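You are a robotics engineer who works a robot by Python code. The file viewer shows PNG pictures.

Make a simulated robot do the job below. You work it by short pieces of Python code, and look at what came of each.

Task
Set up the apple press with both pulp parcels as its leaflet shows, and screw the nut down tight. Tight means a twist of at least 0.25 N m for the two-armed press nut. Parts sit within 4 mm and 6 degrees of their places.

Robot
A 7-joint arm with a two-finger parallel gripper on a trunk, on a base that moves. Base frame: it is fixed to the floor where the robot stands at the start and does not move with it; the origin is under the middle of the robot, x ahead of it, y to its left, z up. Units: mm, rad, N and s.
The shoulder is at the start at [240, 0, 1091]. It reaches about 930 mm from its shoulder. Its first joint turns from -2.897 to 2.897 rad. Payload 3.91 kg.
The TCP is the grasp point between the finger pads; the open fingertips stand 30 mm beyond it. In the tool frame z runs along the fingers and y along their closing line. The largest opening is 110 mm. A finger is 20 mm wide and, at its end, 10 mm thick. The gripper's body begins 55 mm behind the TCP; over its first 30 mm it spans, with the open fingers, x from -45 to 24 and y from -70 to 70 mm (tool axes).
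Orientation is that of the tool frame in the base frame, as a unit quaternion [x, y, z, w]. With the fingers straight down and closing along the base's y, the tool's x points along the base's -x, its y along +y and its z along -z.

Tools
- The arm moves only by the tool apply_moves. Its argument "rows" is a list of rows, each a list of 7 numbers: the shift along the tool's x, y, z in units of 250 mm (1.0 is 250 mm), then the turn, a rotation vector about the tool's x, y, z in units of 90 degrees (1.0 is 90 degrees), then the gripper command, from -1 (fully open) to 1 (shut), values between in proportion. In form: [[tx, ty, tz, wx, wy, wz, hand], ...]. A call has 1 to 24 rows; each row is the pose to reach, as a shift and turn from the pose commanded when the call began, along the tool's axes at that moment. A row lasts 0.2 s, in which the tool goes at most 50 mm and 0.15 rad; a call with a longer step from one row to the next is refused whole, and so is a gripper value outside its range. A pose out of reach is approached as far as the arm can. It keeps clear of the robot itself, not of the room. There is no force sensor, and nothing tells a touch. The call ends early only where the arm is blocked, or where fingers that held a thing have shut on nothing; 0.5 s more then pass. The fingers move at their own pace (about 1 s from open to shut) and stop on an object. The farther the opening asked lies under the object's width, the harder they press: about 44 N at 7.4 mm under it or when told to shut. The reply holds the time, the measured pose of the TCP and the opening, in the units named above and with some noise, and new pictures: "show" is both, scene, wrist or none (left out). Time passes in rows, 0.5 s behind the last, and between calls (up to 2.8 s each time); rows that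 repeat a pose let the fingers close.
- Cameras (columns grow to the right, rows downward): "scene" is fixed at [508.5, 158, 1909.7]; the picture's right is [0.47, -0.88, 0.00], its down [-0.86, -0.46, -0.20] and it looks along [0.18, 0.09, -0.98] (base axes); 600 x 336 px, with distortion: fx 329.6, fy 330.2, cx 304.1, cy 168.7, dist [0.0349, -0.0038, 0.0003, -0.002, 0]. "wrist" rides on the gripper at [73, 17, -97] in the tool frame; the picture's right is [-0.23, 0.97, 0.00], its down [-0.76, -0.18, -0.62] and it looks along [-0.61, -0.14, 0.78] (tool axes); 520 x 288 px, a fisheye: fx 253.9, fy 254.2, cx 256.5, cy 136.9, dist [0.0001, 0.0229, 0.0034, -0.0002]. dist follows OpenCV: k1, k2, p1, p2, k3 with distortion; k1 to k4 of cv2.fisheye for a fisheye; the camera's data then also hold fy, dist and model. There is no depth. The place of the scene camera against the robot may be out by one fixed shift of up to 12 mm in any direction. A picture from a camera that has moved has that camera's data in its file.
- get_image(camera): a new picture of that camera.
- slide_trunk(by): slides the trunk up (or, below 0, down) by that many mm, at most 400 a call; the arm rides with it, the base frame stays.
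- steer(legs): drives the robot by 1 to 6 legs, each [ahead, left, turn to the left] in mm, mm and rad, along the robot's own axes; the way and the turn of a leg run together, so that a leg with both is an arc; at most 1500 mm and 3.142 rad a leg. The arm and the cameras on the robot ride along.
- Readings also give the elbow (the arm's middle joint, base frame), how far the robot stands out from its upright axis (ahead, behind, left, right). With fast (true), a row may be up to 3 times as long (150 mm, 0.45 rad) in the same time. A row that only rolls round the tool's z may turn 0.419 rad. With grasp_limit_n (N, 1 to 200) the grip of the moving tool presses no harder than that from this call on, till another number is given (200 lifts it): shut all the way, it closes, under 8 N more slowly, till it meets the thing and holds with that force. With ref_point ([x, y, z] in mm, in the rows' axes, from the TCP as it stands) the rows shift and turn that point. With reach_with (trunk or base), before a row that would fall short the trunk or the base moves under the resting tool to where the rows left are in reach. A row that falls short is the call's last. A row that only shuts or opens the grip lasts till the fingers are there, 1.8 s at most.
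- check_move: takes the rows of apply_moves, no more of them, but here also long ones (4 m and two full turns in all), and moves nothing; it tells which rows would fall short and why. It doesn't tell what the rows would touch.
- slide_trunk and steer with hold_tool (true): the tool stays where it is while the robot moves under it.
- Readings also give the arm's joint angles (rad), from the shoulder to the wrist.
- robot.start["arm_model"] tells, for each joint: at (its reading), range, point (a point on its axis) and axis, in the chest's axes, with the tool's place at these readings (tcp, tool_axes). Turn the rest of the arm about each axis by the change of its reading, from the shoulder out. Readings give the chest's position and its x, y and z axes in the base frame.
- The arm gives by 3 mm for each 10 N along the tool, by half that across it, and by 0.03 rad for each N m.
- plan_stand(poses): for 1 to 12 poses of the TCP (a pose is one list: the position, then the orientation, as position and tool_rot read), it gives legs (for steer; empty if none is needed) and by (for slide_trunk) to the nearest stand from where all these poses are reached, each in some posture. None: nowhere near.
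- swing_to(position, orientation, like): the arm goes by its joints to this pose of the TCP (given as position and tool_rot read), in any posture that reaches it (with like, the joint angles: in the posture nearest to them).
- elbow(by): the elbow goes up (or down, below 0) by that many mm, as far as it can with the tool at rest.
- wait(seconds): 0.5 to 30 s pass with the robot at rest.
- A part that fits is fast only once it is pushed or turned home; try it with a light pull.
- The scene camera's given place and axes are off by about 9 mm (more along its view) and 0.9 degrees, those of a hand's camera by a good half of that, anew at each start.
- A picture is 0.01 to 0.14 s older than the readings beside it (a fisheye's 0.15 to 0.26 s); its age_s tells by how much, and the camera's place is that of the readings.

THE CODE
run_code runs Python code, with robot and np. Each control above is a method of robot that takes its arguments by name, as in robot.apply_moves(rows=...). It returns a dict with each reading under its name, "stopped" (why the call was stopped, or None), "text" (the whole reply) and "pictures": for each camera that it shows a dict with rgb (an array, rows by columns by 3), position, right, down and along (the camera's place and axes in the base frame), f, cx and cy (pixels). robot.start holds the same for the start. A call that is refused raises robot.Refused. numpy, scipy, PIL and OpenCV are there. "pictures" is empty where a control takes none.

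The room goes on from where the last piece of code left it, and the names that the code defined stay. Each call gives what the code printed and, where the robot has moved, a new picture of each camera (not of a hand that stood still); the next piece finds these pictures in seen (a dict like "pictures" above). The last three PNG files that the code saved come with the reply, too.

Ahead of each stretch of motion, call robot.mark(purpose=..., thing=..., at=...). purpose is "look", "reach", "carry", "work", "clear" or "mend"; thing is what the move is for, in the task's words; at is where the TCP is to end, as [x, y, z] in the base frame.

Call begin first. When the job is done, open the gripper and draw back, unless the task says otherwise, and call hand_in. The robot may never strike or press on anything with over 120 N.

Request:
begin()

```text
The code runs in /workdir/runs/start0.
clock: 0.0
position: [535.8, -145.1, 1142.7]
tool_rot: [-0.001, 1.0, 0.0, 0.001]
gripper_width: 110.3
joint angles: [-0.688, 1.871, 0.972, 2.107, 0.981, 1.887, 1.532]
elbow: [522.5, 190.5, 1217.1]
trunk travel left (down, up): [-606.0, 77.0]
robot x, y, heading: [-1.1, 0.6, 0.002]
stands out: [607.0, 340.0, 340.0, 340.0]
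chest position: [139.4, 0.7, 1090.2]
chest axes: [[1.0, 0.0, 0.0], [0.0, 1.0, 0.0], [0.0, 0.0, 1.0]]
at 0 s; pictures: scene, wrist
```

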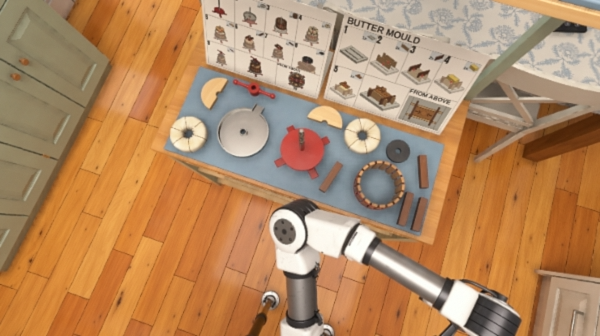

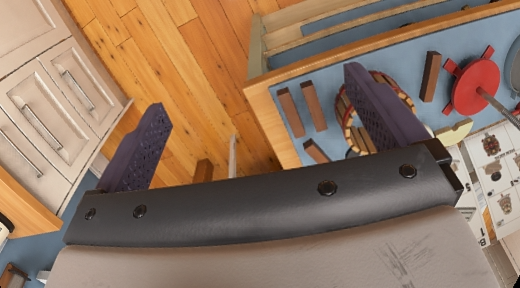

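```python
import cv2, json
from PIL import Image
s=robot.start
for k,v in s.items():
    if k!='pictures': print(k,':',v)
for c,p in s['pictures'].items():
    print(c,{k:v for k,v in p.items() if k!='rgb'})
im=s['pictures']['scene']['rgb']
Image.fromarray(im[0:250,150:500]).resize((1400,1000),Image.LANCZOS).save('a.png')
print([m for m in dir(robot) if not m.startswith('_')])
```

```text
stopped : None
text : clock: 0.0
position: [535.8, -145.1, 1142.7]
tool_rot: [-0.001, 1.0, 0.0, 0.001]
gripper_width: 110.3
joint angles: [-0.688, 1.871, 0.972, 2.107, 0.981, 1.887, 1.532]
elbow: [522.5, 190.5, 1217.1]
trunk travel left (down, up): [-606.0, 77.0]
robot x, y, heading: [-1.1, 0.6, 0.002]
stands out: [607.0, 340.0, 340.0, 340.0]
chest position: [139.4, 0.7, 1090.2]
chest axes: [[1.0, 0.0, 0.0], [0.0, 1.0, 0.0], [0.0, 0.0, 1.0]]
clock : 0.0
position : [535.8, -145.1, 1142.7]
tool_rot : [-0.001, 1.0, 0.0, 0.001]
gripper_width : 110.3
joint angles : [-0.688, 1.871, 0.972, 2.107, 0.981, 1.887, 1.532]
elbow : [522.5, 190.5, 1217.1]
trunk travel left (down, up) : [-606.0, 77.0]
robot x, y, heading : [-1.1, 0.6, 0.002]
stands out : [607.0, 340.0, 340.0, 340.0]
chest position : [139.4, 0.7, 1090.2]
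chest axes : [[1.0, 0.0, 0.0], [0.0, 1.0, 0.0], [0.0, 0.0, 1.0]]
arm_model : {'at': [-0.68749, 1.87064, 0.9725, 2.10661, 0.98053, 1.88757, 1.53275], 'range': [[-2.86234, 2.86234], [-1.15192, 2.16421], [-2.56563, 2.56563], [0.03491, 2.56563], [-2.86234, 2.86234], [-2.00713, 2.00713], [-3.00197, 3.00197]], 'point': [[100.0, 0.0, 100.0], [100.0, 0.0, 0.0], [179.7, 65.5, 31.9], [379.8, 192.0, 125.3], [405.1, 87.6, 179.9], [396.1, -144.8, 256.2], [396.1, -144.8, 186.2]], 'axis': [[0.0, 0.0, -1.0], [0.6346, -0.7729, 0.0], [0.7384, 0.6062, 0.2954], [0.546, -0.2804, -0.7895], [-0.0366, -0.9494, 0.3119], [0.9993, -0.0386, -0.0001], [-0.0001, -0.0004, -1.0]], 'slides': [False, False, False, False, False, False, False], 'tcp': [396.1, -144.9, 51.2], 'tool_axes': [[-1.0, 0.0005, 0.0001], [0.0005, 1.0, -0.0004], [-0.0001, -0.0004, -1.0]]}
scene {'position': array([ 508.5,  158. , 1909.7]), 'right': array([ 0.471 , -0.8821,  0.    ]), 'down': array([-0.8645, -0.4616, -0.1991]), 'along': array([ 0.1756,  0.0938, -0.98  ]), 'f': 329.6, 'cx': 304.1, 'cy': 168.7, 'fy': 330.2, 'dist': array([ 0.0349, -0.0038,  0.0003, -0.002 ,  0.    ]), 'model': 'radial', 'age_s': 0.101}
wrist {'position': array([ 463.4, -128.8, 1238.6]), 'right': array([ 0.2273,  0.9738, -0.0012]), 'down': array([ 0.761 , -0.1768,  0.6242]), 'along': array([ 0.6076, -0.1427, -0.7813]), 'f': 253.9, 'cx': 256.5, 'cy': 136.9, 'fy': 254.2, 'dist': array([ 0.0001,  0.0229,  0.0034, -0.0002]), 'model': 'fisheye', 'age_s': 0.257}
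['Refused', 'start']
at 0 s; pictures: a.png
```

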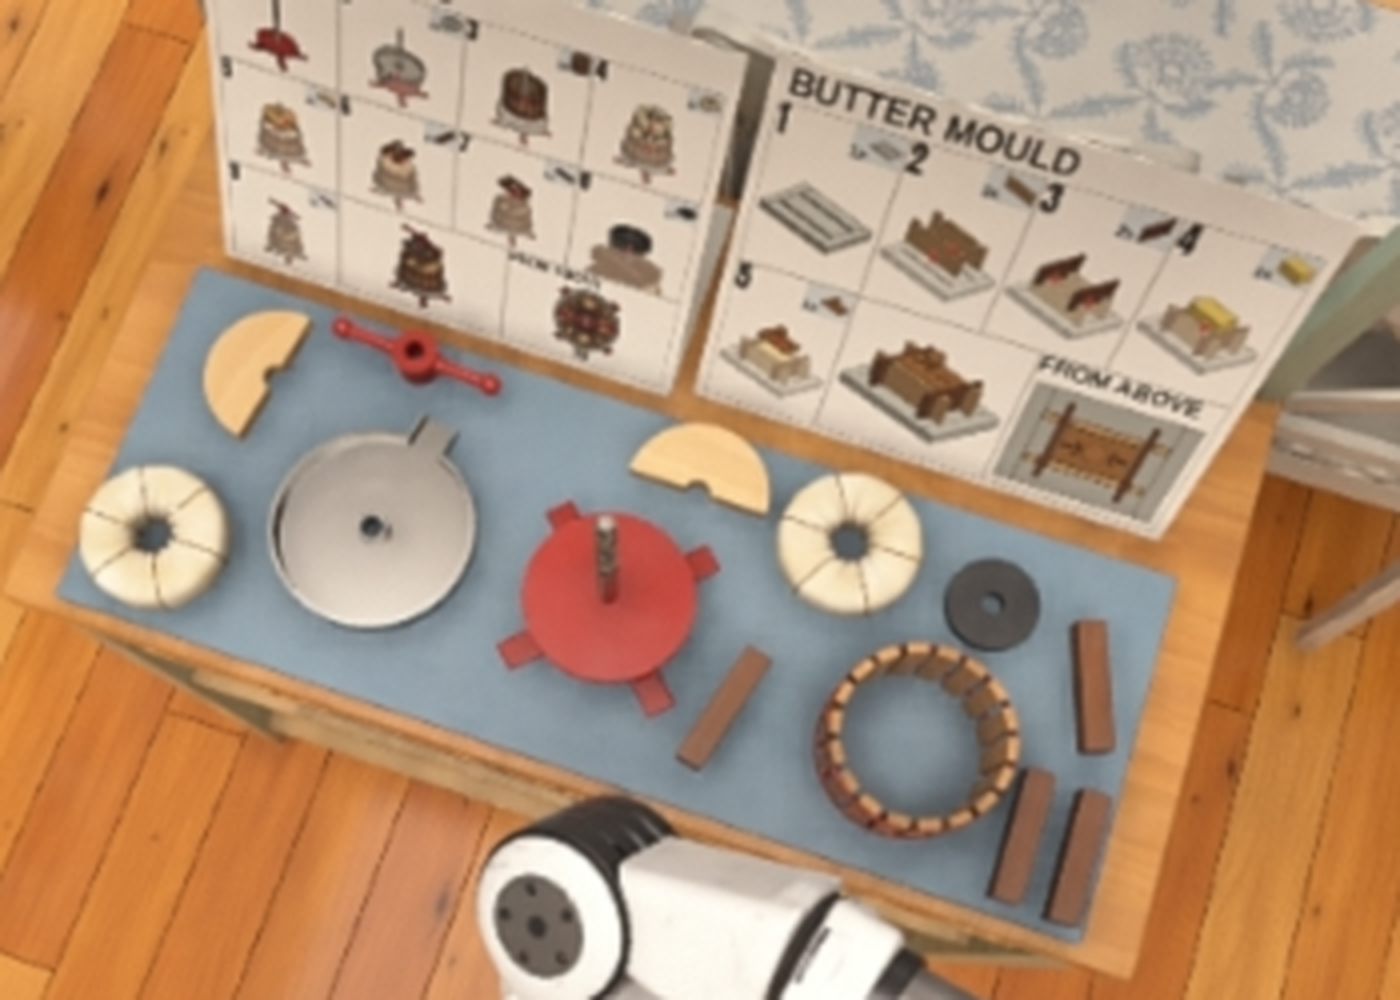

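```python
from scipy.spatial.transform import Rotation as Rot
def K(p): return np.array([[p['f'],0,p['cx']],[0,p['fy'],p['cy']],[0,0,1.]])
def Rm(p):
    M=np.stack([p['right'],p['down'],p['along']],1).astype(float)
    u,_,vt=np.linalg.svd(M); return u@vt
def rays(p,uv):
    uv=np.asarray(uv,float).reshape(-1,1,2)
    if p['model']=='fisheye':
        x=(uv[:,0,0]-p['cx'])/p['f']; y=(uv[:,0,1]-p['cy'])/p['fy']
        td=np.hypot(x,y); k=p['dist']; t=td.copy()
        for _ in range(20):
            f=t*(1+k[0]*t**2+k[1]*t**4+k[2]*t**6+k[3]*t**8)-td
            t-=f/(1+3*k[0]*t**2+5*k[1]*t**4+7*k[2]*t**6+9*k[3]*t**8)
        s=np.sin(t)/np.maximum(td,1e-9)
        d=np.stack([x*s,y*s,np.cos(t)],1)
    else:
        n=cv2.undistortPoints(uv,K(p),np.array(p['dist'],float)).reshape(-1,2)
        d=np.c_[n,np.ones(len(n))]; d/=np.linalg.norm(d,axis=1)[:,None]
    return d@Rm(p).T
def proj(p,P):
    P=np.asarray(P,float).reshape(-1,3); c=(P-p['position'])@Rm(p)
    k=p['dist']
    if p['model']=='fisheye':
        r=np.hypot(c[:,0],c[:,1]); t=np.arctan2(r,c[:,2])
        td=t*(1+k[0]*t**2+k[1]*t**4+k[2]*t**6+k[3]*t**8); s=td/np.maximum(r,1e-9)
        return np.stack([c[:,0]*s*p['f']+p['cx'],c[:,1]*s*p['fy']+p['cy']],1)
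    x=c[:,0]/c[:,2]; y=c[:,1]/c[:,2]; r2=x*x+y*y
    g=1+k[0]*r2+k[1]*r2**2+k[4]*r2**3
    xd=x*g+2*k[2]*x*y+k[3]*(r2+2*x*x); yd=y*g+k[2]*(r2+2*y*y)+2*k[3]*x*y
    return np.stack([xd*p['f']+p['cx'],yd*p['fy']+p['cy']],1)
def onz(p,uv,z):
    d=rays(p,uv); t=(z-p['position'][2])/d[:,2]
    return p['position']+d*t[:,None]
def tri(obs):
    A=np.zeros((3,3)); b=np.zeros(3)
    for p,uv in obs:
        d=rays(p,uv)[0]; M=np.eye(3)-np.outer(d,d); A+=M; b+=M@p['position']
    X=np.linalg.solve(A,b)
    return X,[np.round(proj(p,X)[0]-uv,1) for p,uv in obs]
def avg(cam,n=8):
    ps=[robot.get_image(camera=cam)['pictures'][cam] for _ in range(n)]
    p=dict(ps[-1]); p['rgb']=np.clip(np.mean([q['rgb'].astype(float) for q in ps],0)+.5,0,255).astype(np.uint8)
    for k in ['position','right','down','along']: p[k]=np.mean([q[k] for q in ps],0)
    return p
def crop(p,x0,y0,x1,y1,s,name,grid=0,pts=None):
    im=p['rgb'][y0:y1,x0:x1]
    im=cv2.resize(im,None,fx=s,fy=s,interpolation=cv2.INTER_CUBIC).copy()
    if grid:
        for x in range((x0//grid+1)*grid,x1,grid):
            X=int((x-x0+.5)*s); cv2.line(im,(X,0),(X,8),(0,255,0),1); cv2.putText(im,str(x),(X-12,20),0,.4,(0,255,0),1)
            for y in range((y0//grid+1)*grid,y1,grid):
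                cv2.circle(im,(X,int((y-y0+.5)*s)),1,(0,255,0),-1)
        for y in range((y0//grid+1)*grid,y1,grid):
            Y=int((y-y0+.5)*s); cv2.line(im,(0,Y),(8,Y),(0,255,0),1); cv2.putText(im,str(y),(10,Y+4),0,.4,(0,255,0),1)
    if pts is not None:
        for u,v in np.asarray(pts).reshape(-1,2):
            if abs(u)<5000 and abs(v)<5000: cv2.circle(im,(int((u-x0+.5)*s),int((v-y0+.5)*s)),1,(0,255,255),-1)
    Image.fromarray(im).save(name)
S0=avg('scene',12); W0=avg('wrist',8)
r=robot.get_image(camera='scene'); print(r['text'])
crop(S0,195,0,345,105,9,'a.png')
crop(S0,160,65,450,240,5,'b.png',20)
crop(W0,260,0,520,220,5,'c.png',20)
```

```text
taken
at 0 s; pictures: a.png, b.png, c.png
```

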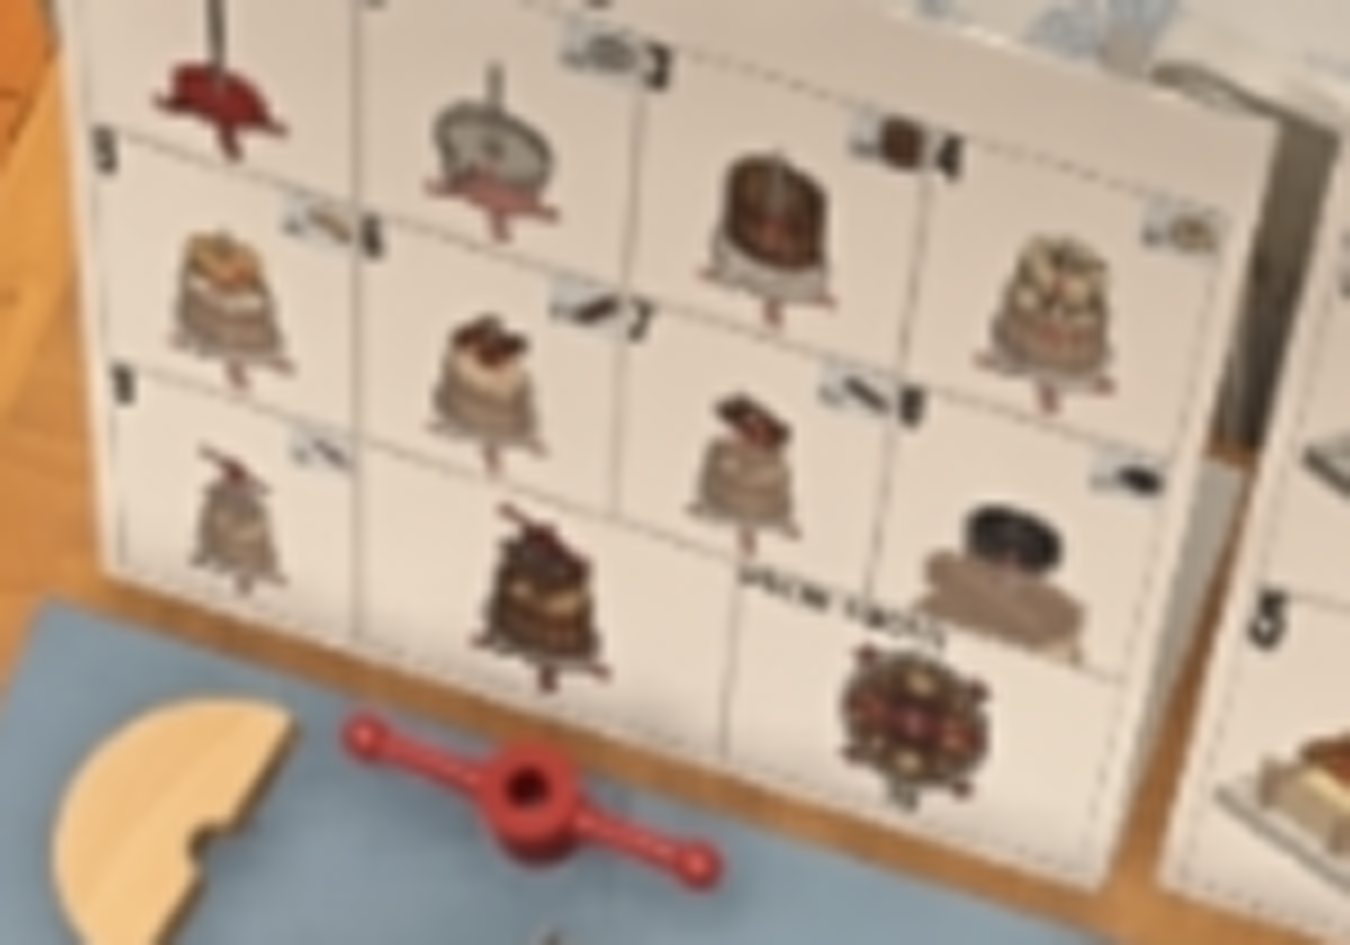

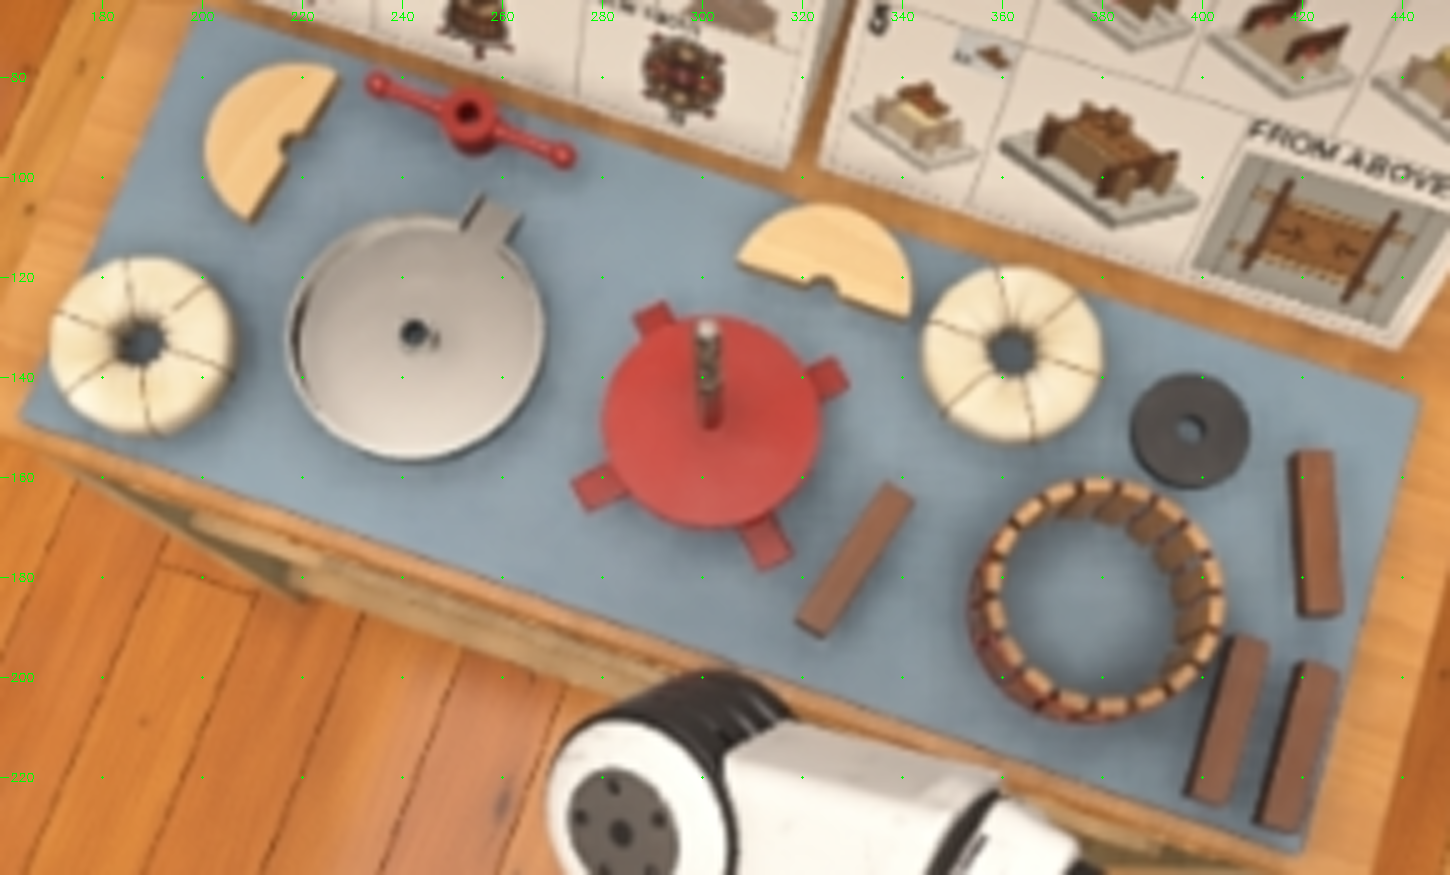

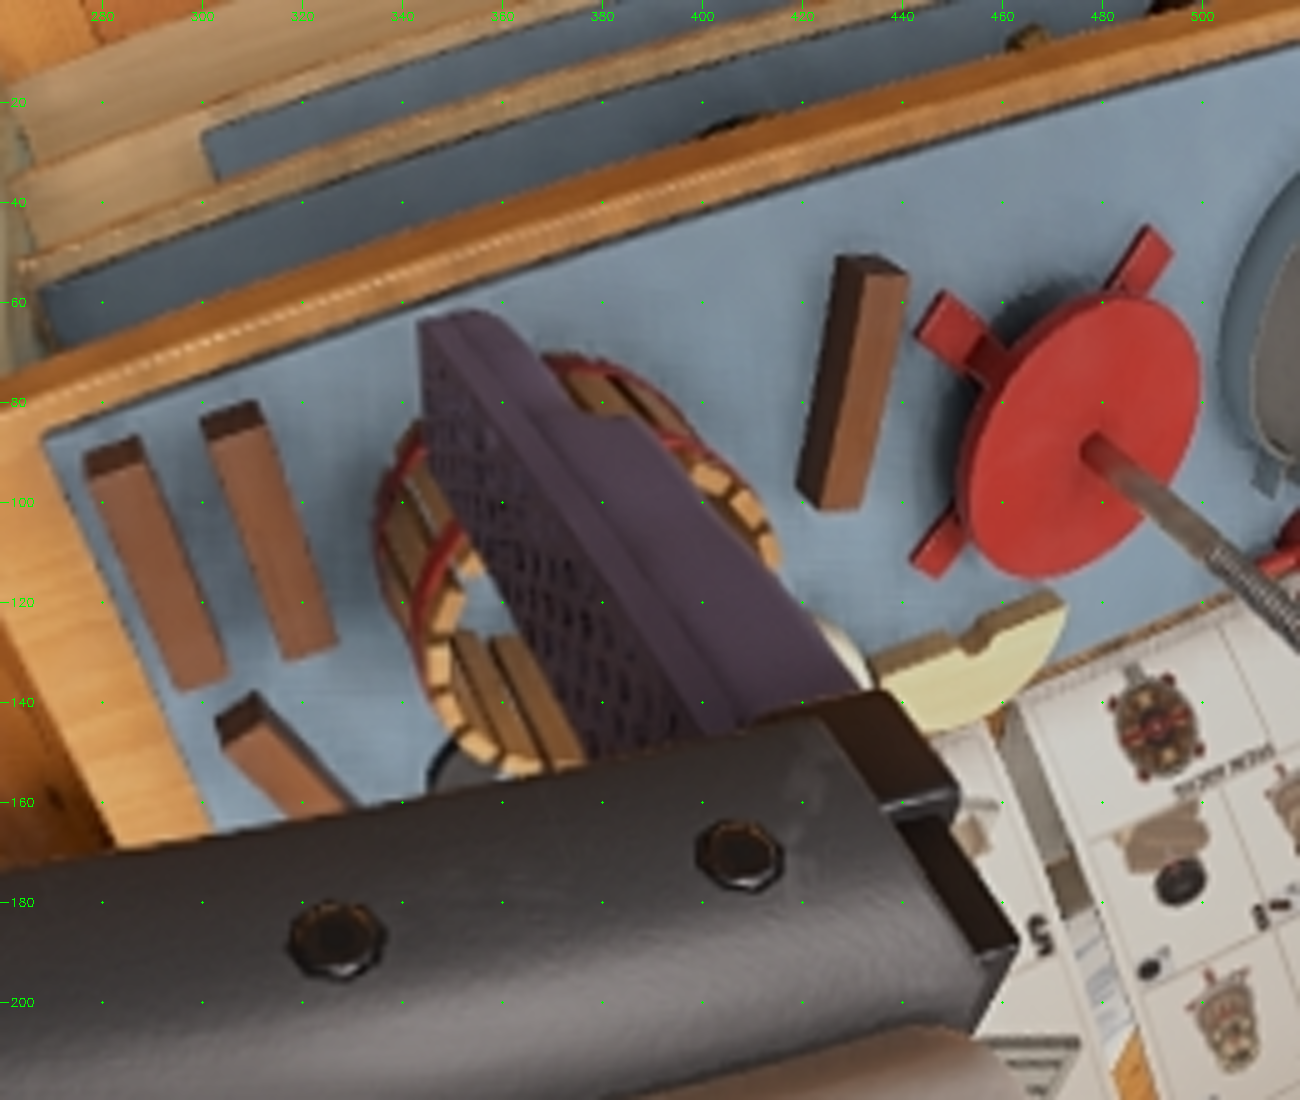

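```python
sb=lambda X,Y:np.array([X/5-.5+160,Y/5-.5+65]); wc=lambda X,Y:np.array([X/5-.5+260,Y/5-.5])
for n,a,b in [('mat',(1303,853),(42,437)),('spb',(711,420),(1096,450)),('f1',(778,562),(930,313)),('f2',(580,497),(1161,240)),('f3',(840,371),(925,568)),('brd',(738,260),(1066,607)),('leaf',(788,168),(1012,695)),('blk',(1339,672),(177,690)),('blk2',(1268,644),(283,660))]:
    print(n,*tri([(S0,sb(*a)),(W0,wc(*b))]))
```

```text
mat [ 683.16247197 -163.95867996  821.69632265] [array([-2.5,  0.2]), array([-2.6,  3.1])]
spb [748.34205334 300.40220808 855.2728697 ] [array([-1.4,  1. ]), array([-1.1,  2.4])]
f1 [691.90337114 218.83727819 817.4547409 ] [array([-1.3,  1. ]), array([-0.9,  2.3])]
f2 [668.79183607 357.67877012 815.40170468] [array([-1.1,  1. ]), array([-0.7,  2. ])]
f3 [829.26666693 244.76079599 816.57662048] [array([-1.8,  1. ]), array([-1.4,  2.5])]
brd [863.23620279 342.21470185 828.32414112] [array([-1.7,  1. ]), array([-1.3,  2.3])]
leaf [947.10198654 348.83725438 803.95516   ] [array([-2.3,  1.3]), array([-1.7,  2.8])]
blk [ 796.39088626 -131.97648709  841.44396594] [array([-2.3,  0. ]), array([-2.5,  2.4])]
blk2 [792.08327991 -86.08471212 839.40210956] [array([-1.9,  0.2]), array([-2. ,  2.1])]
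at 0 s; pictures: none, as the robot has not moved
```

```python
def ortho(p,z,x0,x1,y0,y1,s,name=None,grid=50,pts=None):
    # picture up = +x, left = +y
    xs=x1-(np.arange(int((x1-x0)*s))+.5)/s; ys=y1-(np.arange(int((y1-y0)*s))+.5)/s
    X,Y=np.meshgrid(xs,ys,indexing='ij')
    uv=proj(p,np.stack([X.ravel(),Y.ravel(),np.full(X.size,z)],1)).reshape(*X.shape,2).astype(np.float32)
    im=cv2.remap(p['rgb'],uv[...,0],uv[...,1],cv2.INTER_CUBIC)
    if grid:
        for x in np.arange(np.ceil(x0/grid)*grid,x1,grid):
            cv2.putText(im,str(int(x)),(2,int((x1-x)*s)+4),0,.4,(0,255,0),1)
            for y in np.arange(np.ceil(y0/grid)*grid,y1,grid):
                cv2.circle(im,(int((y1-y)*s),int((x1-x)*s)),1,(0,255,0),-1)
        for y in np.arange(np.ceil(y0/grid)*grid,y1,grid):
            cv2.putText(im,str(int(y)),(int((y1-y)*s)-12,12),0,.4,(0,255,0),1)
    if pts is not None:
        for q in np.asarray(pts): cv2.circle(im,(int((y1-q[1])*s),int((x1-q[0])*s)),1,(0,255,255),-1)
    if name: Image.fromarray(im).save(name)
    return im
ortho(S0,820,450,1150,-300,900,1.3,'a.png');
```

```text
at 0 s; pictures: a.png
```

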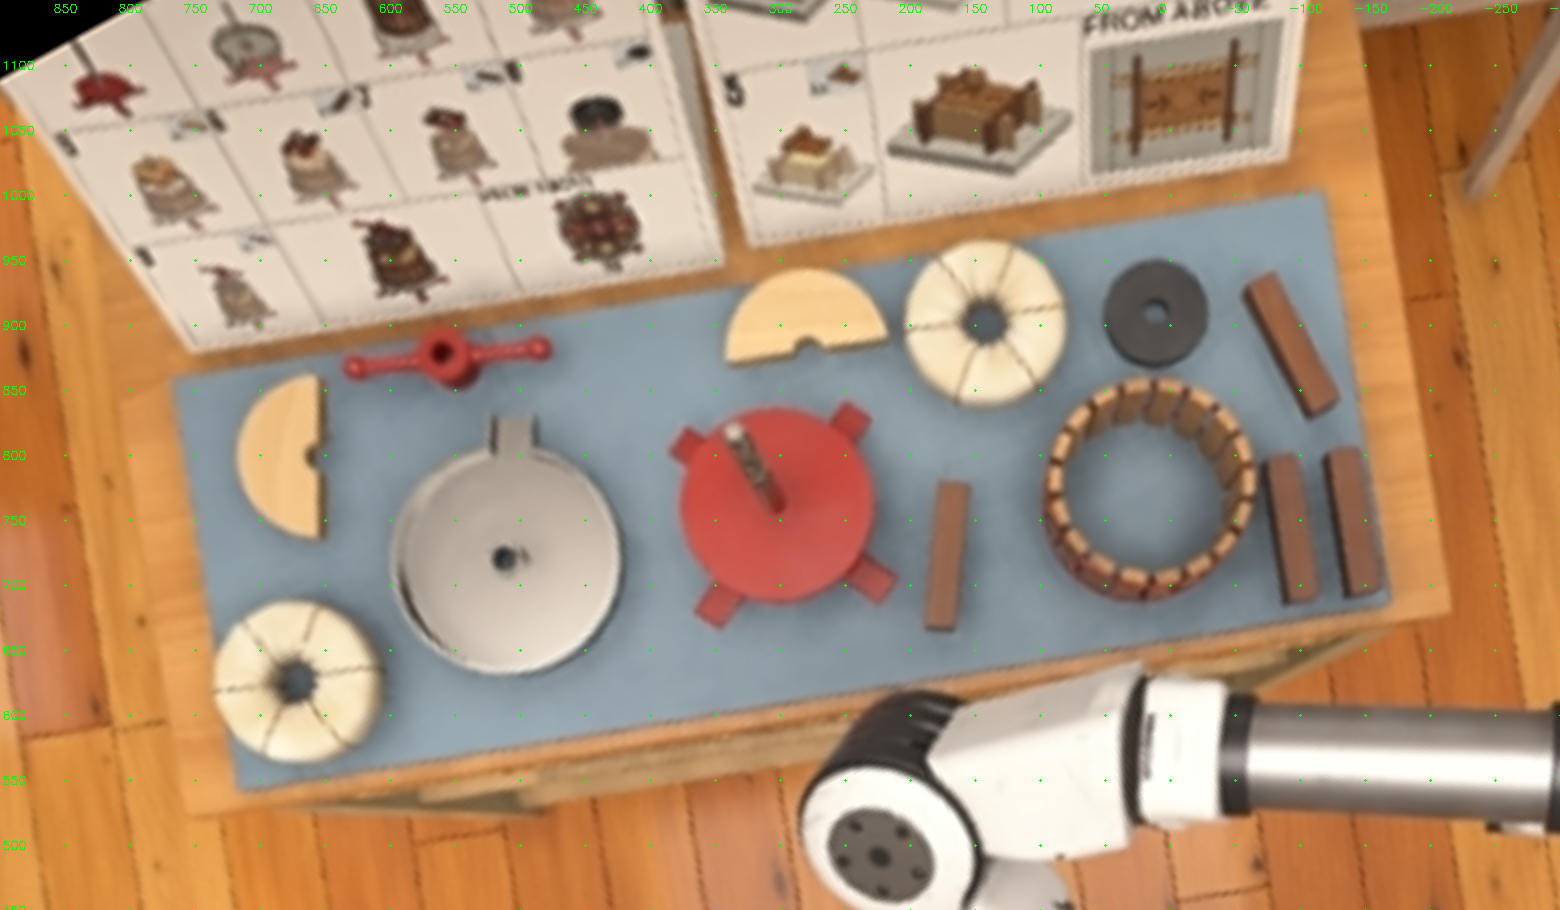

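```python
crop(S0,180,220,420,336,6,'a.png',20)
crop(W0,0,0,520,288,3,'b.png',40)
print(onz(S0,[[270,299],[327,330],[250,335]],30))
print(onz(S0,[[110,62],[0,275],[540,275]],0))
q=[0,1,0,0]
poses=[[800,690,850]+q,[620,665,850]+q,[880,-100,850]+q,[745,-145,850]+q,[750,300,1150]+q,[870,550,850]+q]
print(robot.plan_stand(poses=poses))
```

```text
[[ 132.53955413  163.69630305   30.        ]
 [ 140.89620341 -175.6140385    30.        ]
 [ -68.9718349   169.41715402   30.        ]]
[[ 8.79447114e+02  1.72215442e+03  0.00000000e+00]
 [-4.33823260e+02  1.50885314e+03  2.27373675e-13]
 [ 9.37244973e+02 -1.07642802e+03 -2.27373675e-13]]
{'stopped': None, 'text': 'legs: [[225.0, 225.0, 0.0]]\nby: 0.0', 'legs': [[225.0, 225.0, 0.0]], 'by': 0.0, 'pictures': {}}
at 0 s; pictures: scene, wrist, a.png, b.png
```

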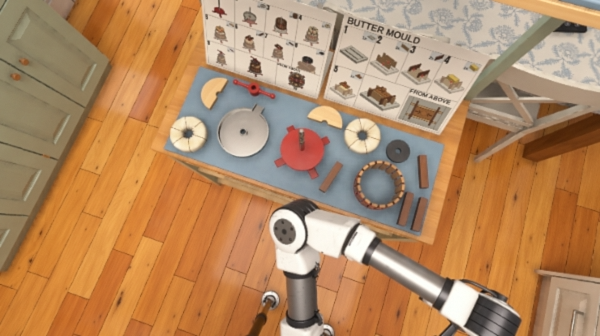

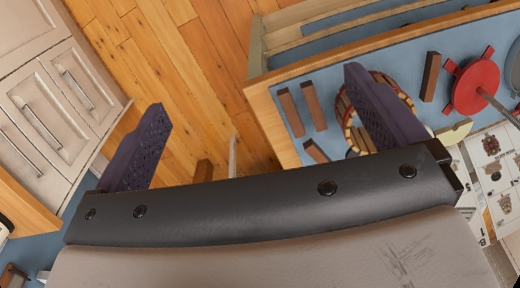

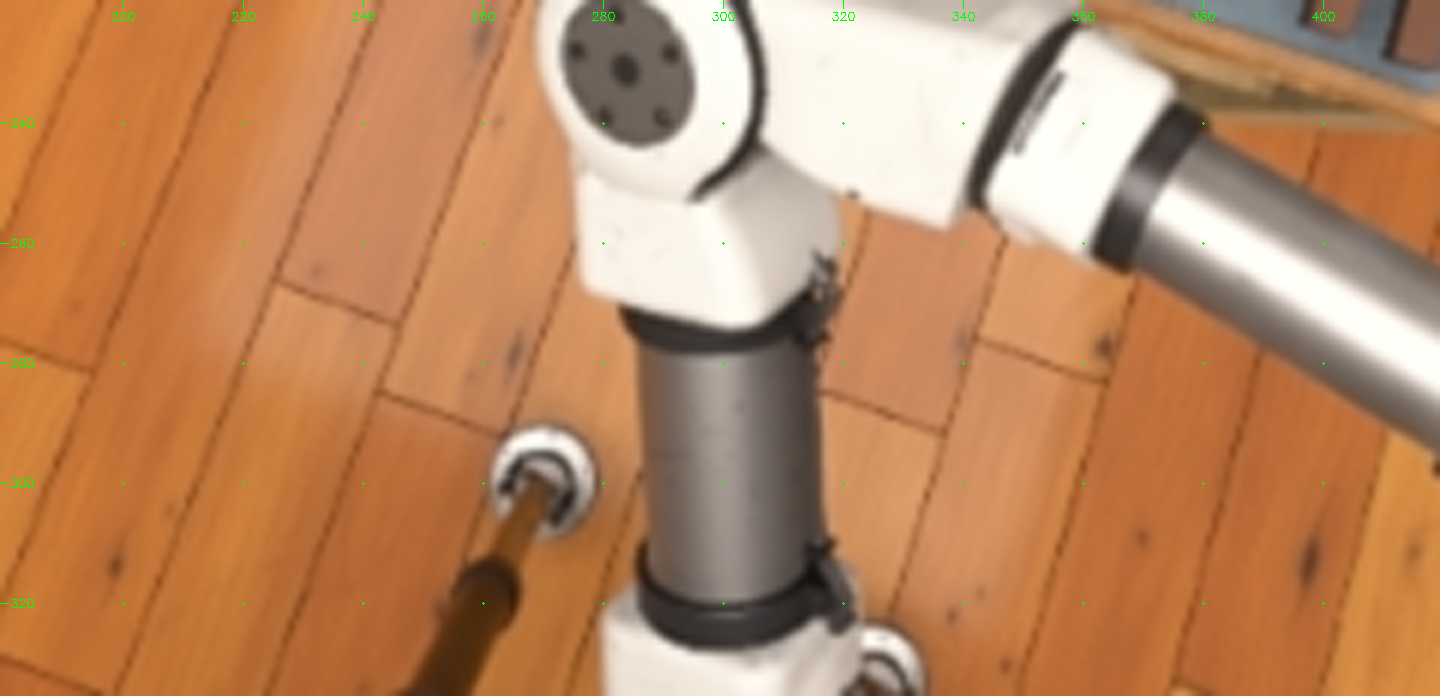

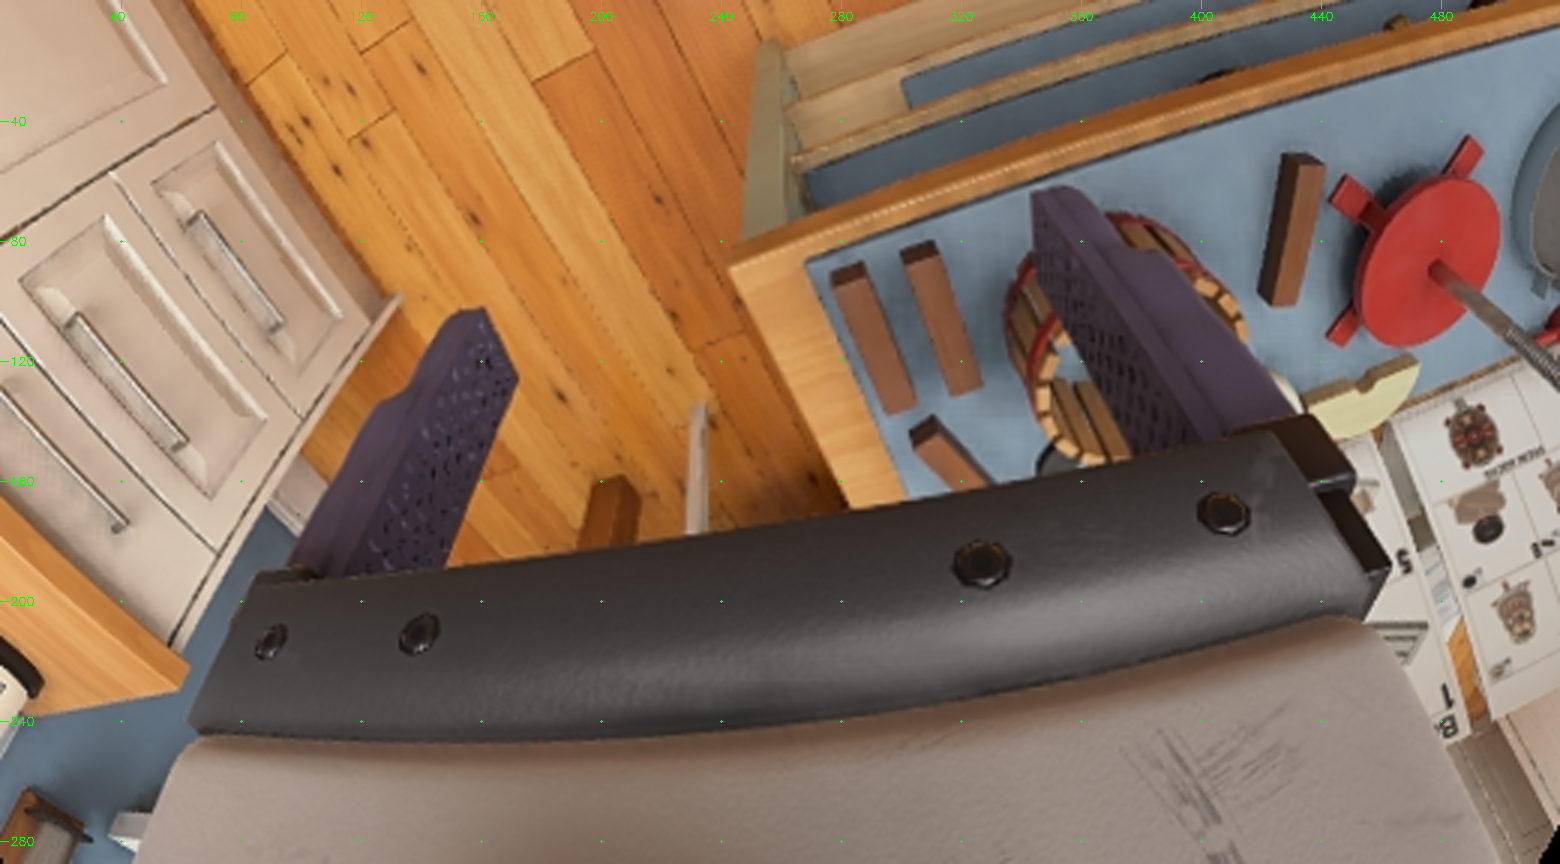

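```python
robot.mark(purpose="reach",thing="juice tray of the apple press",at=[650,139,1143])
r=robot.steer(legs=[[120,192,0.158]])
print(r['text'])
S1=avg('scene',12); W1=avg('wrist',8)
print({k:v for k,v in S1.items() if k!='rgb'})
crop(W1,0,0,520,288,3,'b.png',40)
ortho(S1,820,450,1150,-300,900,1.3,'a.png');
```

```text
clock: 2.2
position: [654.8, 137.0, 1142.5]
tool_rot: [-0.077, 0.997, -0.001, 0.0]
gripper_width: 110.3
joint angles: [-0.688, 1.871, 0.972, 2.107, 0.981, 1.887, 1.532]
elbow: [584.3, 469.0, 1216.3]
trunk travel left (down, up): [-606.0, 77.0]
robot x, y, heading: [102.4, 200.6, 0.162]
stands out: [606.0, 340.0, 340.0, 340.0]
chest position: [240.0, 218.9, 1091.3]
chest axes: [[0.9878, 0.1557, 0.0003], [-0.1557, 0.9878, 0.0004], [-0.0002, -0.0005, 1.0]]
{'position': array([ 508.5,  158. , 1909.7]), 'right': array([ 0.471 , -0.8821,  0.    ]), 'down': array([-0.8645, -0.4616, -0.1991]), 'along': array([ 0.1756,  0.0938, -0.98  ]), 'f': 329.6, 'cx': 304.1, 'cy': 168.7, 'fy': 330.2, 'dist': array([ 0.0349, -0.0038,  0.0003, -0.002 ,  0.    ]), 'model': 'radial', 'age_s': 0.126}
at 2 s; pictures: scene, wrist, b.png, a.png
```

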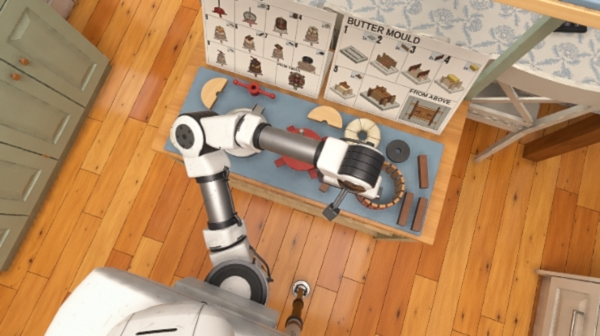

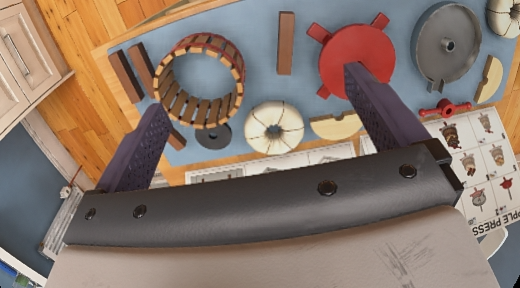

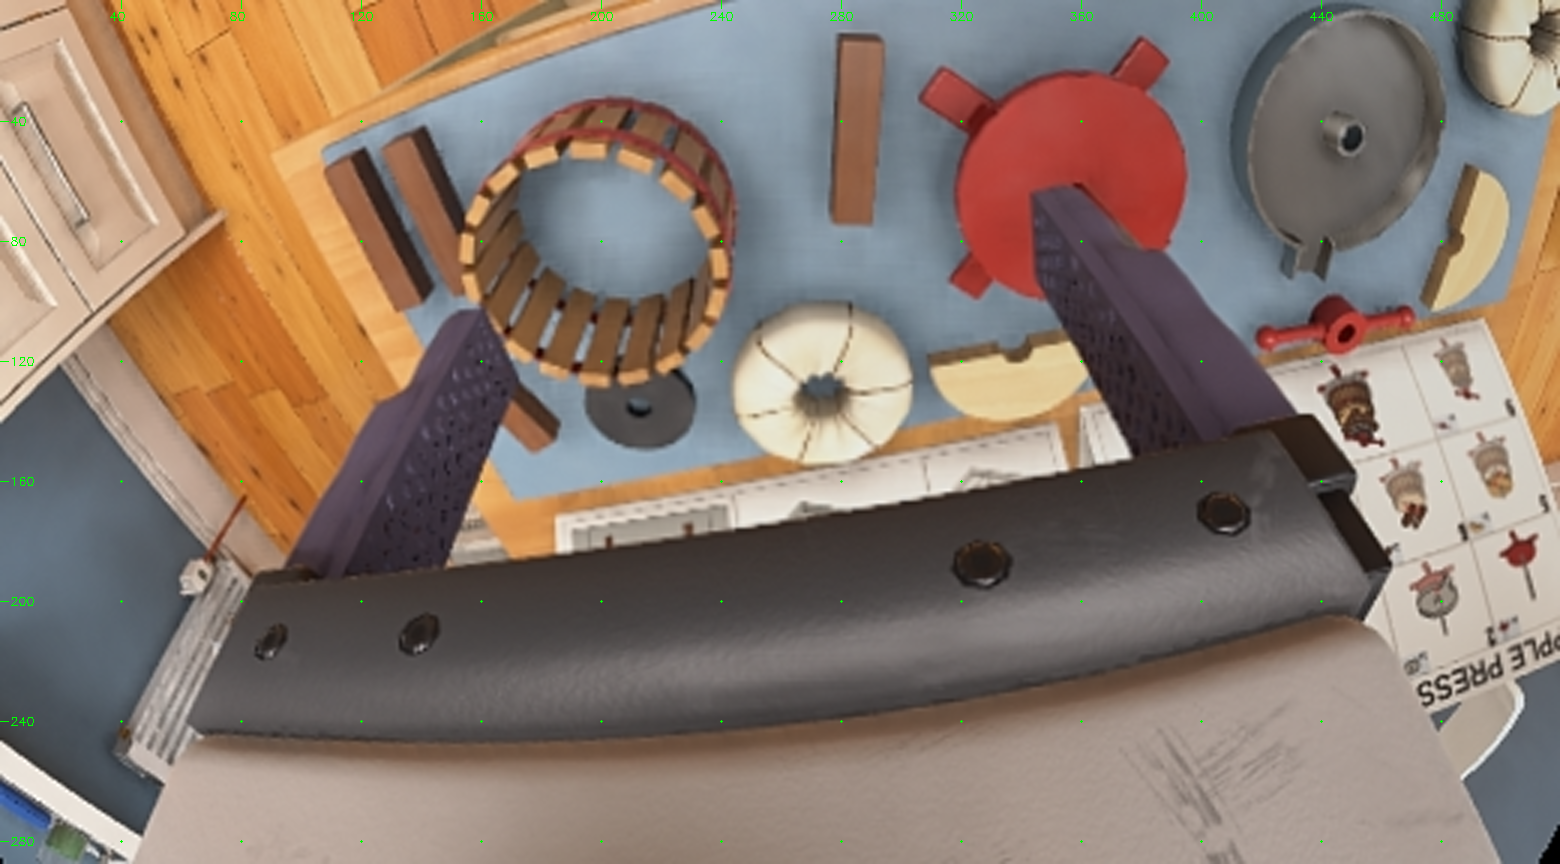

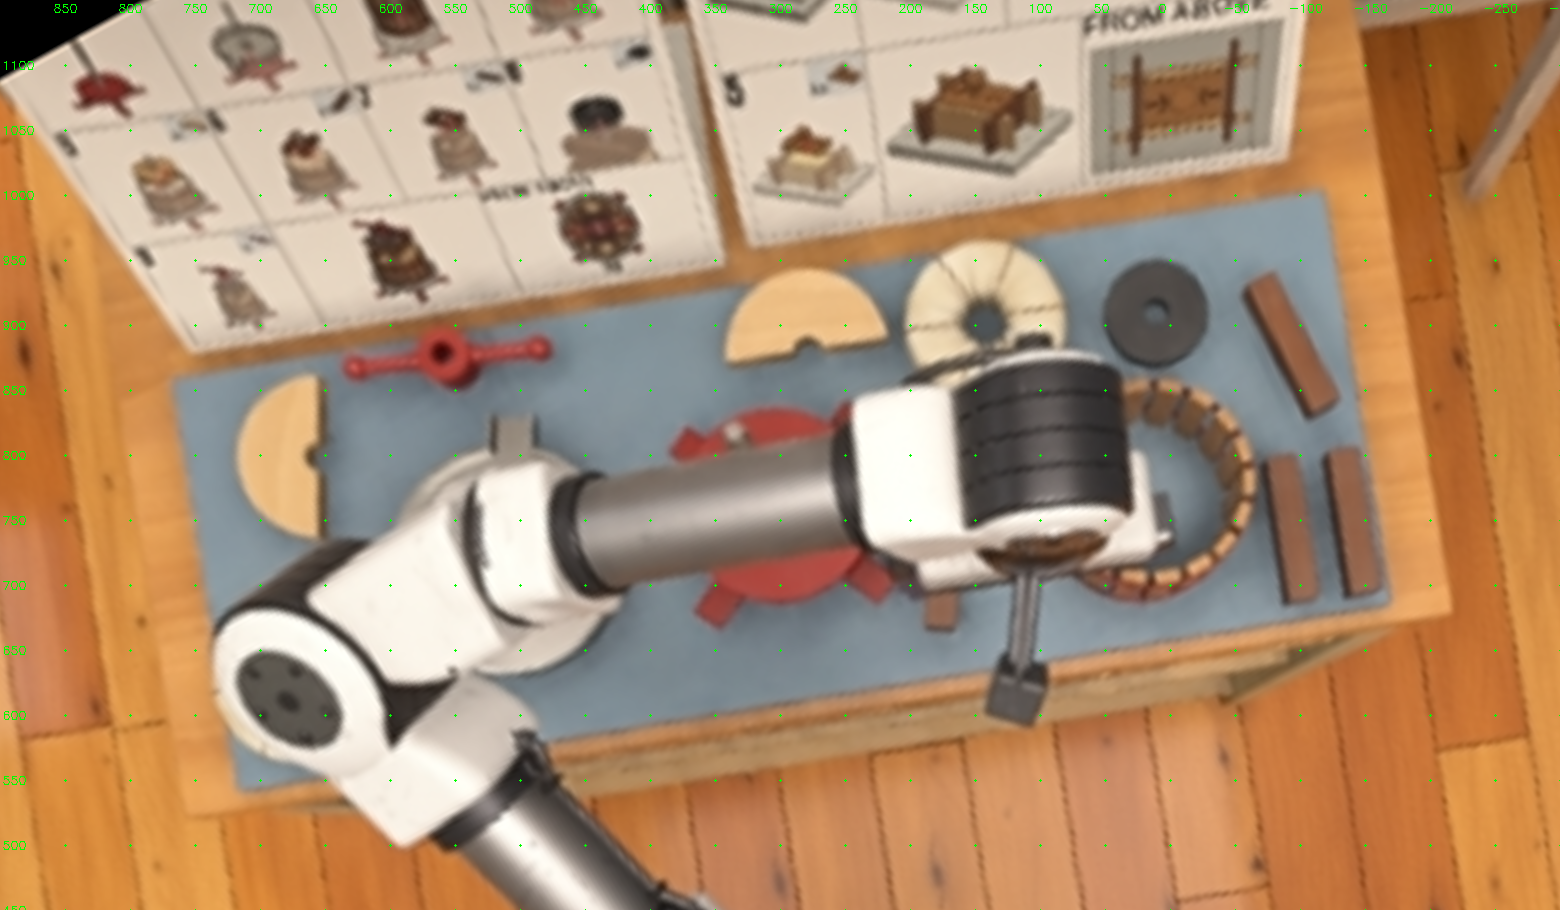

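```python
r=robot.get_image(camera='wrist'); print(r.keys())
ps=[robot.get_image(camera='wrist')['pictures']['wrist'] for _ in range(6)]
print(np.array([np.r_[p['position'],p['along'],p['right']] for p in ps]))
sa=lambda X,Y:np.array([X/9-.5+195,Y/9-.5]); w3=lambda X,Y:np.array([X/3-.5,Y/3-.5])
for n,a,b in [('9',(122,385),(1511,408)),('5',(105,150),(1544,503)),('bl',(105,573),(1484,319)),('6',(372,240),(1464,531))]:
    print(n,*tri([(S0,sa(*a)),(W1,w3(*b))]))
for n,a,b,c in [('mat',(1303,853),(42,437),(322,147)),('f1',(778,562),(930,313),(932,82)),('f2',(580,497),(1161,240),(1157,48)),('f3',(840,371),(925,568),(964,290))]:
    print(n,*tri([(W0,wc(*b)),(W1,w3(*c))]), tri([(S0,sb(*a)),(W1,w3(*c))])[0])
```

```text
dict_keys(['stopped', 'text', 'taken', 'pictures'])
[[ 5.8000e+02  1.4150e+02  1.2391e+03  6.2130e-01 -4.7900e-02 -7.8220e-01
   7.4000e-02  9.9730e-01 -2.2000e-03]
 [ 5.8000e+02  1.4150e+02  1.2391e+03  6.2130e-01 -4.7900e-02 -7.8220e-01
   7.4000e-02  9.9730e-01 -2.2000e-03]
 [ 5.8000e+02  1.4150e+02  1.2391e+03  6.2130e-01 -4.7900e-02 -7.8220e-01
   7.4000e-02  9.9730e-01 -2.2000e-03]
 [ 5.8000e+02  1.4150e+02  1.2391e+03  6.2130e-01 -4.7900e-02 -7.8220e-01
   7.4000e-02  9.9730e-01 -2.2000e-03]
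 [ 5.8000e+02  1.4150e+02  1.2391e+03  6.2130e-01 -4.7900e-02 -7.8220e-01
   7.4000e-02  9.9730e-01 -2.2000e-03]
 [ 5.8000e+02  1.4150e+02  1.2391e+03  6.2130e-01 -4.7900e-02 -7.8220e-01
   7.4000e-02  9.9730e-01 -2.2000e-03]]
9 [919.32079852 758.8490865  877.03911034] [array([-2.2,  1.8]), array([-2.,  3.])]
5 [965.3949936  769.66435641 950.83617617] [array([-2.6,  1.8]), array([-2.4,  3.1])]
bl [874.75203066 763.74641155 803.65336803] [array([-1.9,  1.8]), array([-1.6,  2.9])]
6 [980.91978521 668.62497738 951.11533354] [array([-2.6,  1.6]), array([-2.7,  3. ])]
mat [ 684.11208563 -158.48740465  808.04338406] [array([ 0.1, -0.4]), array([-0.1,  0.4])] [ 695.4096189  -188.24513325  764.11565326]
f1 [687.9265032  223.17215388 814.33828767] [array([ 0.1, -0.2]), array([-0.1,  0.2])] [691.21019717 219.36519962 820.41825918]
f2 [663.54231939 359.77119061 814.79349413] [array([ 0.2, -0.3]), array([-0.2,  0.4])] [666.78880026 355.39846222 823.17722899]
f3 [823.59436248 247.66968148 816.19675642] [array([-0.1,  0.3]), array([ 0.1, -0.3])] [837.3125677  247.06173244 799.45143764]
at 2 s; pictures: none, as the robot has not moved
```

```python
from scipy.spatial.transform import Slerp
from scipy.ndimage import gaussian_filter1d
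np.set_printoptions(precision=3,suppress=True,linewidth=160)
TH=np.radians(9.); O=np.array([744.,303,0]); RT=Rot.from_euler('z',TH)
T2B=lambda p:O+RT.apply(np.asarray(p,float)); B2T=lambda p:RT.inv().apply(np.asarray(p,float)-O)
DOWN=Rot.from_quat([0,1,0,0])
def RD(yaw,ty=0,tx=0):  # yaw in table frame (deg), then tilt about tool y, tool x
    return RT*Rot.from_euler('z',yaw,degrees=True)*DOWN*Rot.from_euler('y',ty,degrees=True)*Rot.from_euler('x',tx,degrees=True)
R0=Rot.from_quat(robot.start['tool_rot'])
RCT=Rot.from_matrix(np.stack([[-.2268,.9739,0],[-.7612,-.1773,-.6239],[-.6076,-.1415,.7815]],1)); PCT=np.array([73.,17,-97])
class St: pass
st=St(); st.p=np.array([654.8,137,1142.4]); st.R=Rot.from_quat([-0.0775,0.997,0,0]); st.w=110; st.q=np.array(robot.start['joint angles']); st.log=[]
g=lambda w:float(np.clip(1-2*w/110,-1,1))
def path(wps,v=45,om=.135,blend=25,ease=2.0,p0=None,R0=None,w0=None):
    P=[st.p if p0 is None else p0];Rs=[st.R if R0 is None else R0];W=[st.w if w0 is None else w0]
    for w in wps:
        P.append(np.asarray(w[0],float)); Rs.append(w[1] if len(w)>1 and w[1] is not None else Rs[-1]); W.append(w[2] if len(w)>2 and w[2] is not None else W[-1])
    P=np.array(P); T=[0]
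    for i in range(1,len(P)): T.append(T[-1]+max(np.linalg.norm(P[i]-P[i-1])/v,(Rs[i-1].inv()*Rs[i]).magnitude()/om,1e-2))
    T=np.array(T); N=1200; t=np.linspace(0,T[-1],N)
    Q=Slerp(T,Rot.concatenate(Rs))(np.clip(t,0,T[-1])).as_quat()
    for i in range(1,N):
        if Q[i]@Q[i-1]<0: Q[i]*=-1
    X=np.c_[np.stack([np.interp(t,T,P[:,k]) for k in range(3)],1),Q]
    if blend and len(P)>2:
        sg=blend/v/2/(T[-1]/N); Xe=np.r_[2*X[0]-X[:0:-1],X,2*X[-1]-X[-2::-1]]
        X=gaussian_filter1d(Xe,sg,axis=0,truncate=2.5)[N-1:2*N-1]
    e=min(ease,np.sqrt(T[-1]*ease)); n=int(np.ceil(max(T[-1],e)+e-1e-6)); n=max(n,1)
    tt=np.linspace(0,n,n*20+1); vel=np.clip(np.minimum(tt,n-tt)/max(e,1e-6),0,1); s=np.r_[0,np.cumsum((vel[1:]+vel[:-1])/2)]; s=s/s[-1]*T[-1]; s=s[20::20]
    out=[]
    for si in s:
        x=np.array([np.interp(si,t,X[:,k]) for k in range(7)]); out.append((x[:3],Rot.from_quat(x[3:]),np.interp(si,T,W)))
    return out
def torows(ps):
    return [[float(a) for a in np.r_[st.R.inv().apply(p-st.p)/250,(st.R.inv()*R).as_rotvec()/(np.pi/2),g(w)]] for p,R,w in ps]
def report(r):
    print('t',r['clock'],'T',B2T(r['position']).round(1),'err',(np.array(r['position'])-st.p).round(1),'rerr',np.degrees((Rot.from_quat(r['tool_rot'])*st.R.inv()).as_rotvec()).round(2),'w',r['gripper_width'],'q',r['joint angles'],'elbowT',B2T(r['elbow']).round(0),'trunk',r['trunk travel left (down, up)'],'STOP' if r['stopped'] else '',r['stopped'] or '')
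def run(ps,**kw):
    for i in range(0,len(ps),24):
        c=ps[i:i+24]; r=robot.apply_moves(rows=torows(c),**kw); st.r=r; st.q=np.array(r['joint angles'])
        st.p,st.R,st.w=c[-1]; st.log.append((st.p.copy(),st.R,r))
        if r['stopped']:
            report(r); print(r['text']); st.p=np.array(r['position']); st.R=Rot.from_quat(r['tool_rot']); raise RuntimeError('stopped')
    report(r); return r
def go(wps,v=45,om=.135,blend=25,ease=2.0,**kw): return run(path(wps,v,om,blend,ease),**kw)
def chk(wps,**kw):
    ps=path(wps,**kw); n=len(ps)
    if n>24: ps=[ps[int(i)] for i in np.linspace(0,n-1,24).round()]
    print(n,'rows:',robot.check_move(rows=torows(ps))['text'])
def grip(w,**kw): return run([(st.p,st.R,w)],**kw)
def mark(pur,thing,at): robot.mark(purpose=pur,thing=thing,at=[float(round(a,1)) for a in at])
def campose(cT,ang,yaw=0):
    a=np.radians(ang); al=np.array([np.sin(a),0,-np.cos(a)]); ri=np.array([0,1.,0]); dn=np.cross(al,ri)
    R=RT*Rot.from_euler('z',yaw,degrees=True)*Rot.from_matrix(np.stack([ri,dn,al],1))*RCT.inv()
    return T2B(cT)-R.apply(PCT),R
def snap(n=8):
    p=avg('wrist',n); p['cmd']=(st.p.copy(),st.R); p['r']=st.r; return p
pA,RA=campose([62,140,1000],70)
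print(B2T(pA))
Rmid=Slerp([0,1],Rot.concatenate([st.R,RA]))(.55)
wps=[(T2B([10,125,1135]),Rmid),(pA,RA)]
chk(wps)
```

```text
[176.515 140.    956.258]
15 rows: every row is in reach
at 2 s; pictures: scene, wrist
```

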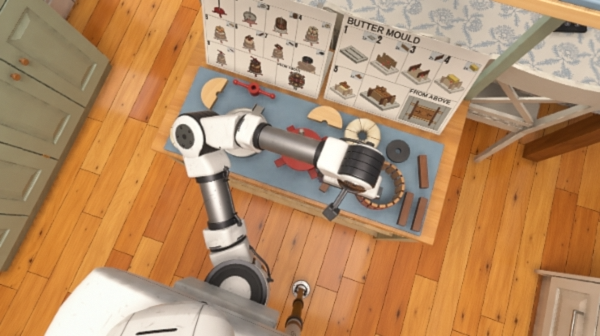

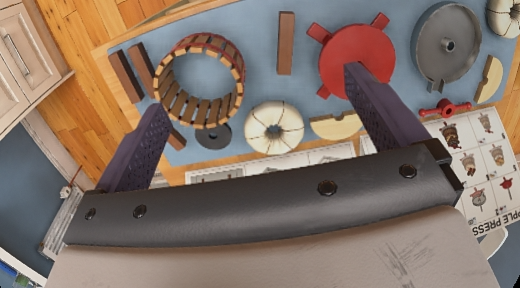

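```python
p1,R1=campose([-10,150,1110],70)
mark("look","leaflet",p1)
Rmid=Slerp([0,1],Rot.concatenate([st.R,R1]))(.7)
go([(T2B([10,85,1140]),Rmid),(p1,R1)],blend=50)
W2=snap()
def up(p,name,s=3,box=(0,0,520,200)):
    x0,y0,x1,y1=box
    im=cv2.resize(p['rgb'][y0:y1,x0:x1],None,fx=s,fy=s,interpolation=cv2.INTER_LANCZOS4)[::-1,::-1]; Image.fromarray(im.copy()).save(name)
up(W2,'a.png',4,(120,0,520,200))
```

```text
t 5.4 T [ 104.7  150.4 1068.3] err [0.1 0.4 2. ] rerr [ 0.22 -0.02 -0.01] w 110.3 q [-1.326, 1.641, 1.211, 1.955, 1.702, 1.438, 2.271] elbowT [-293.  336. 1132.] trunk [-606.0, 77.0]
at 5 s; pictures: scene, wrist, a.png
```

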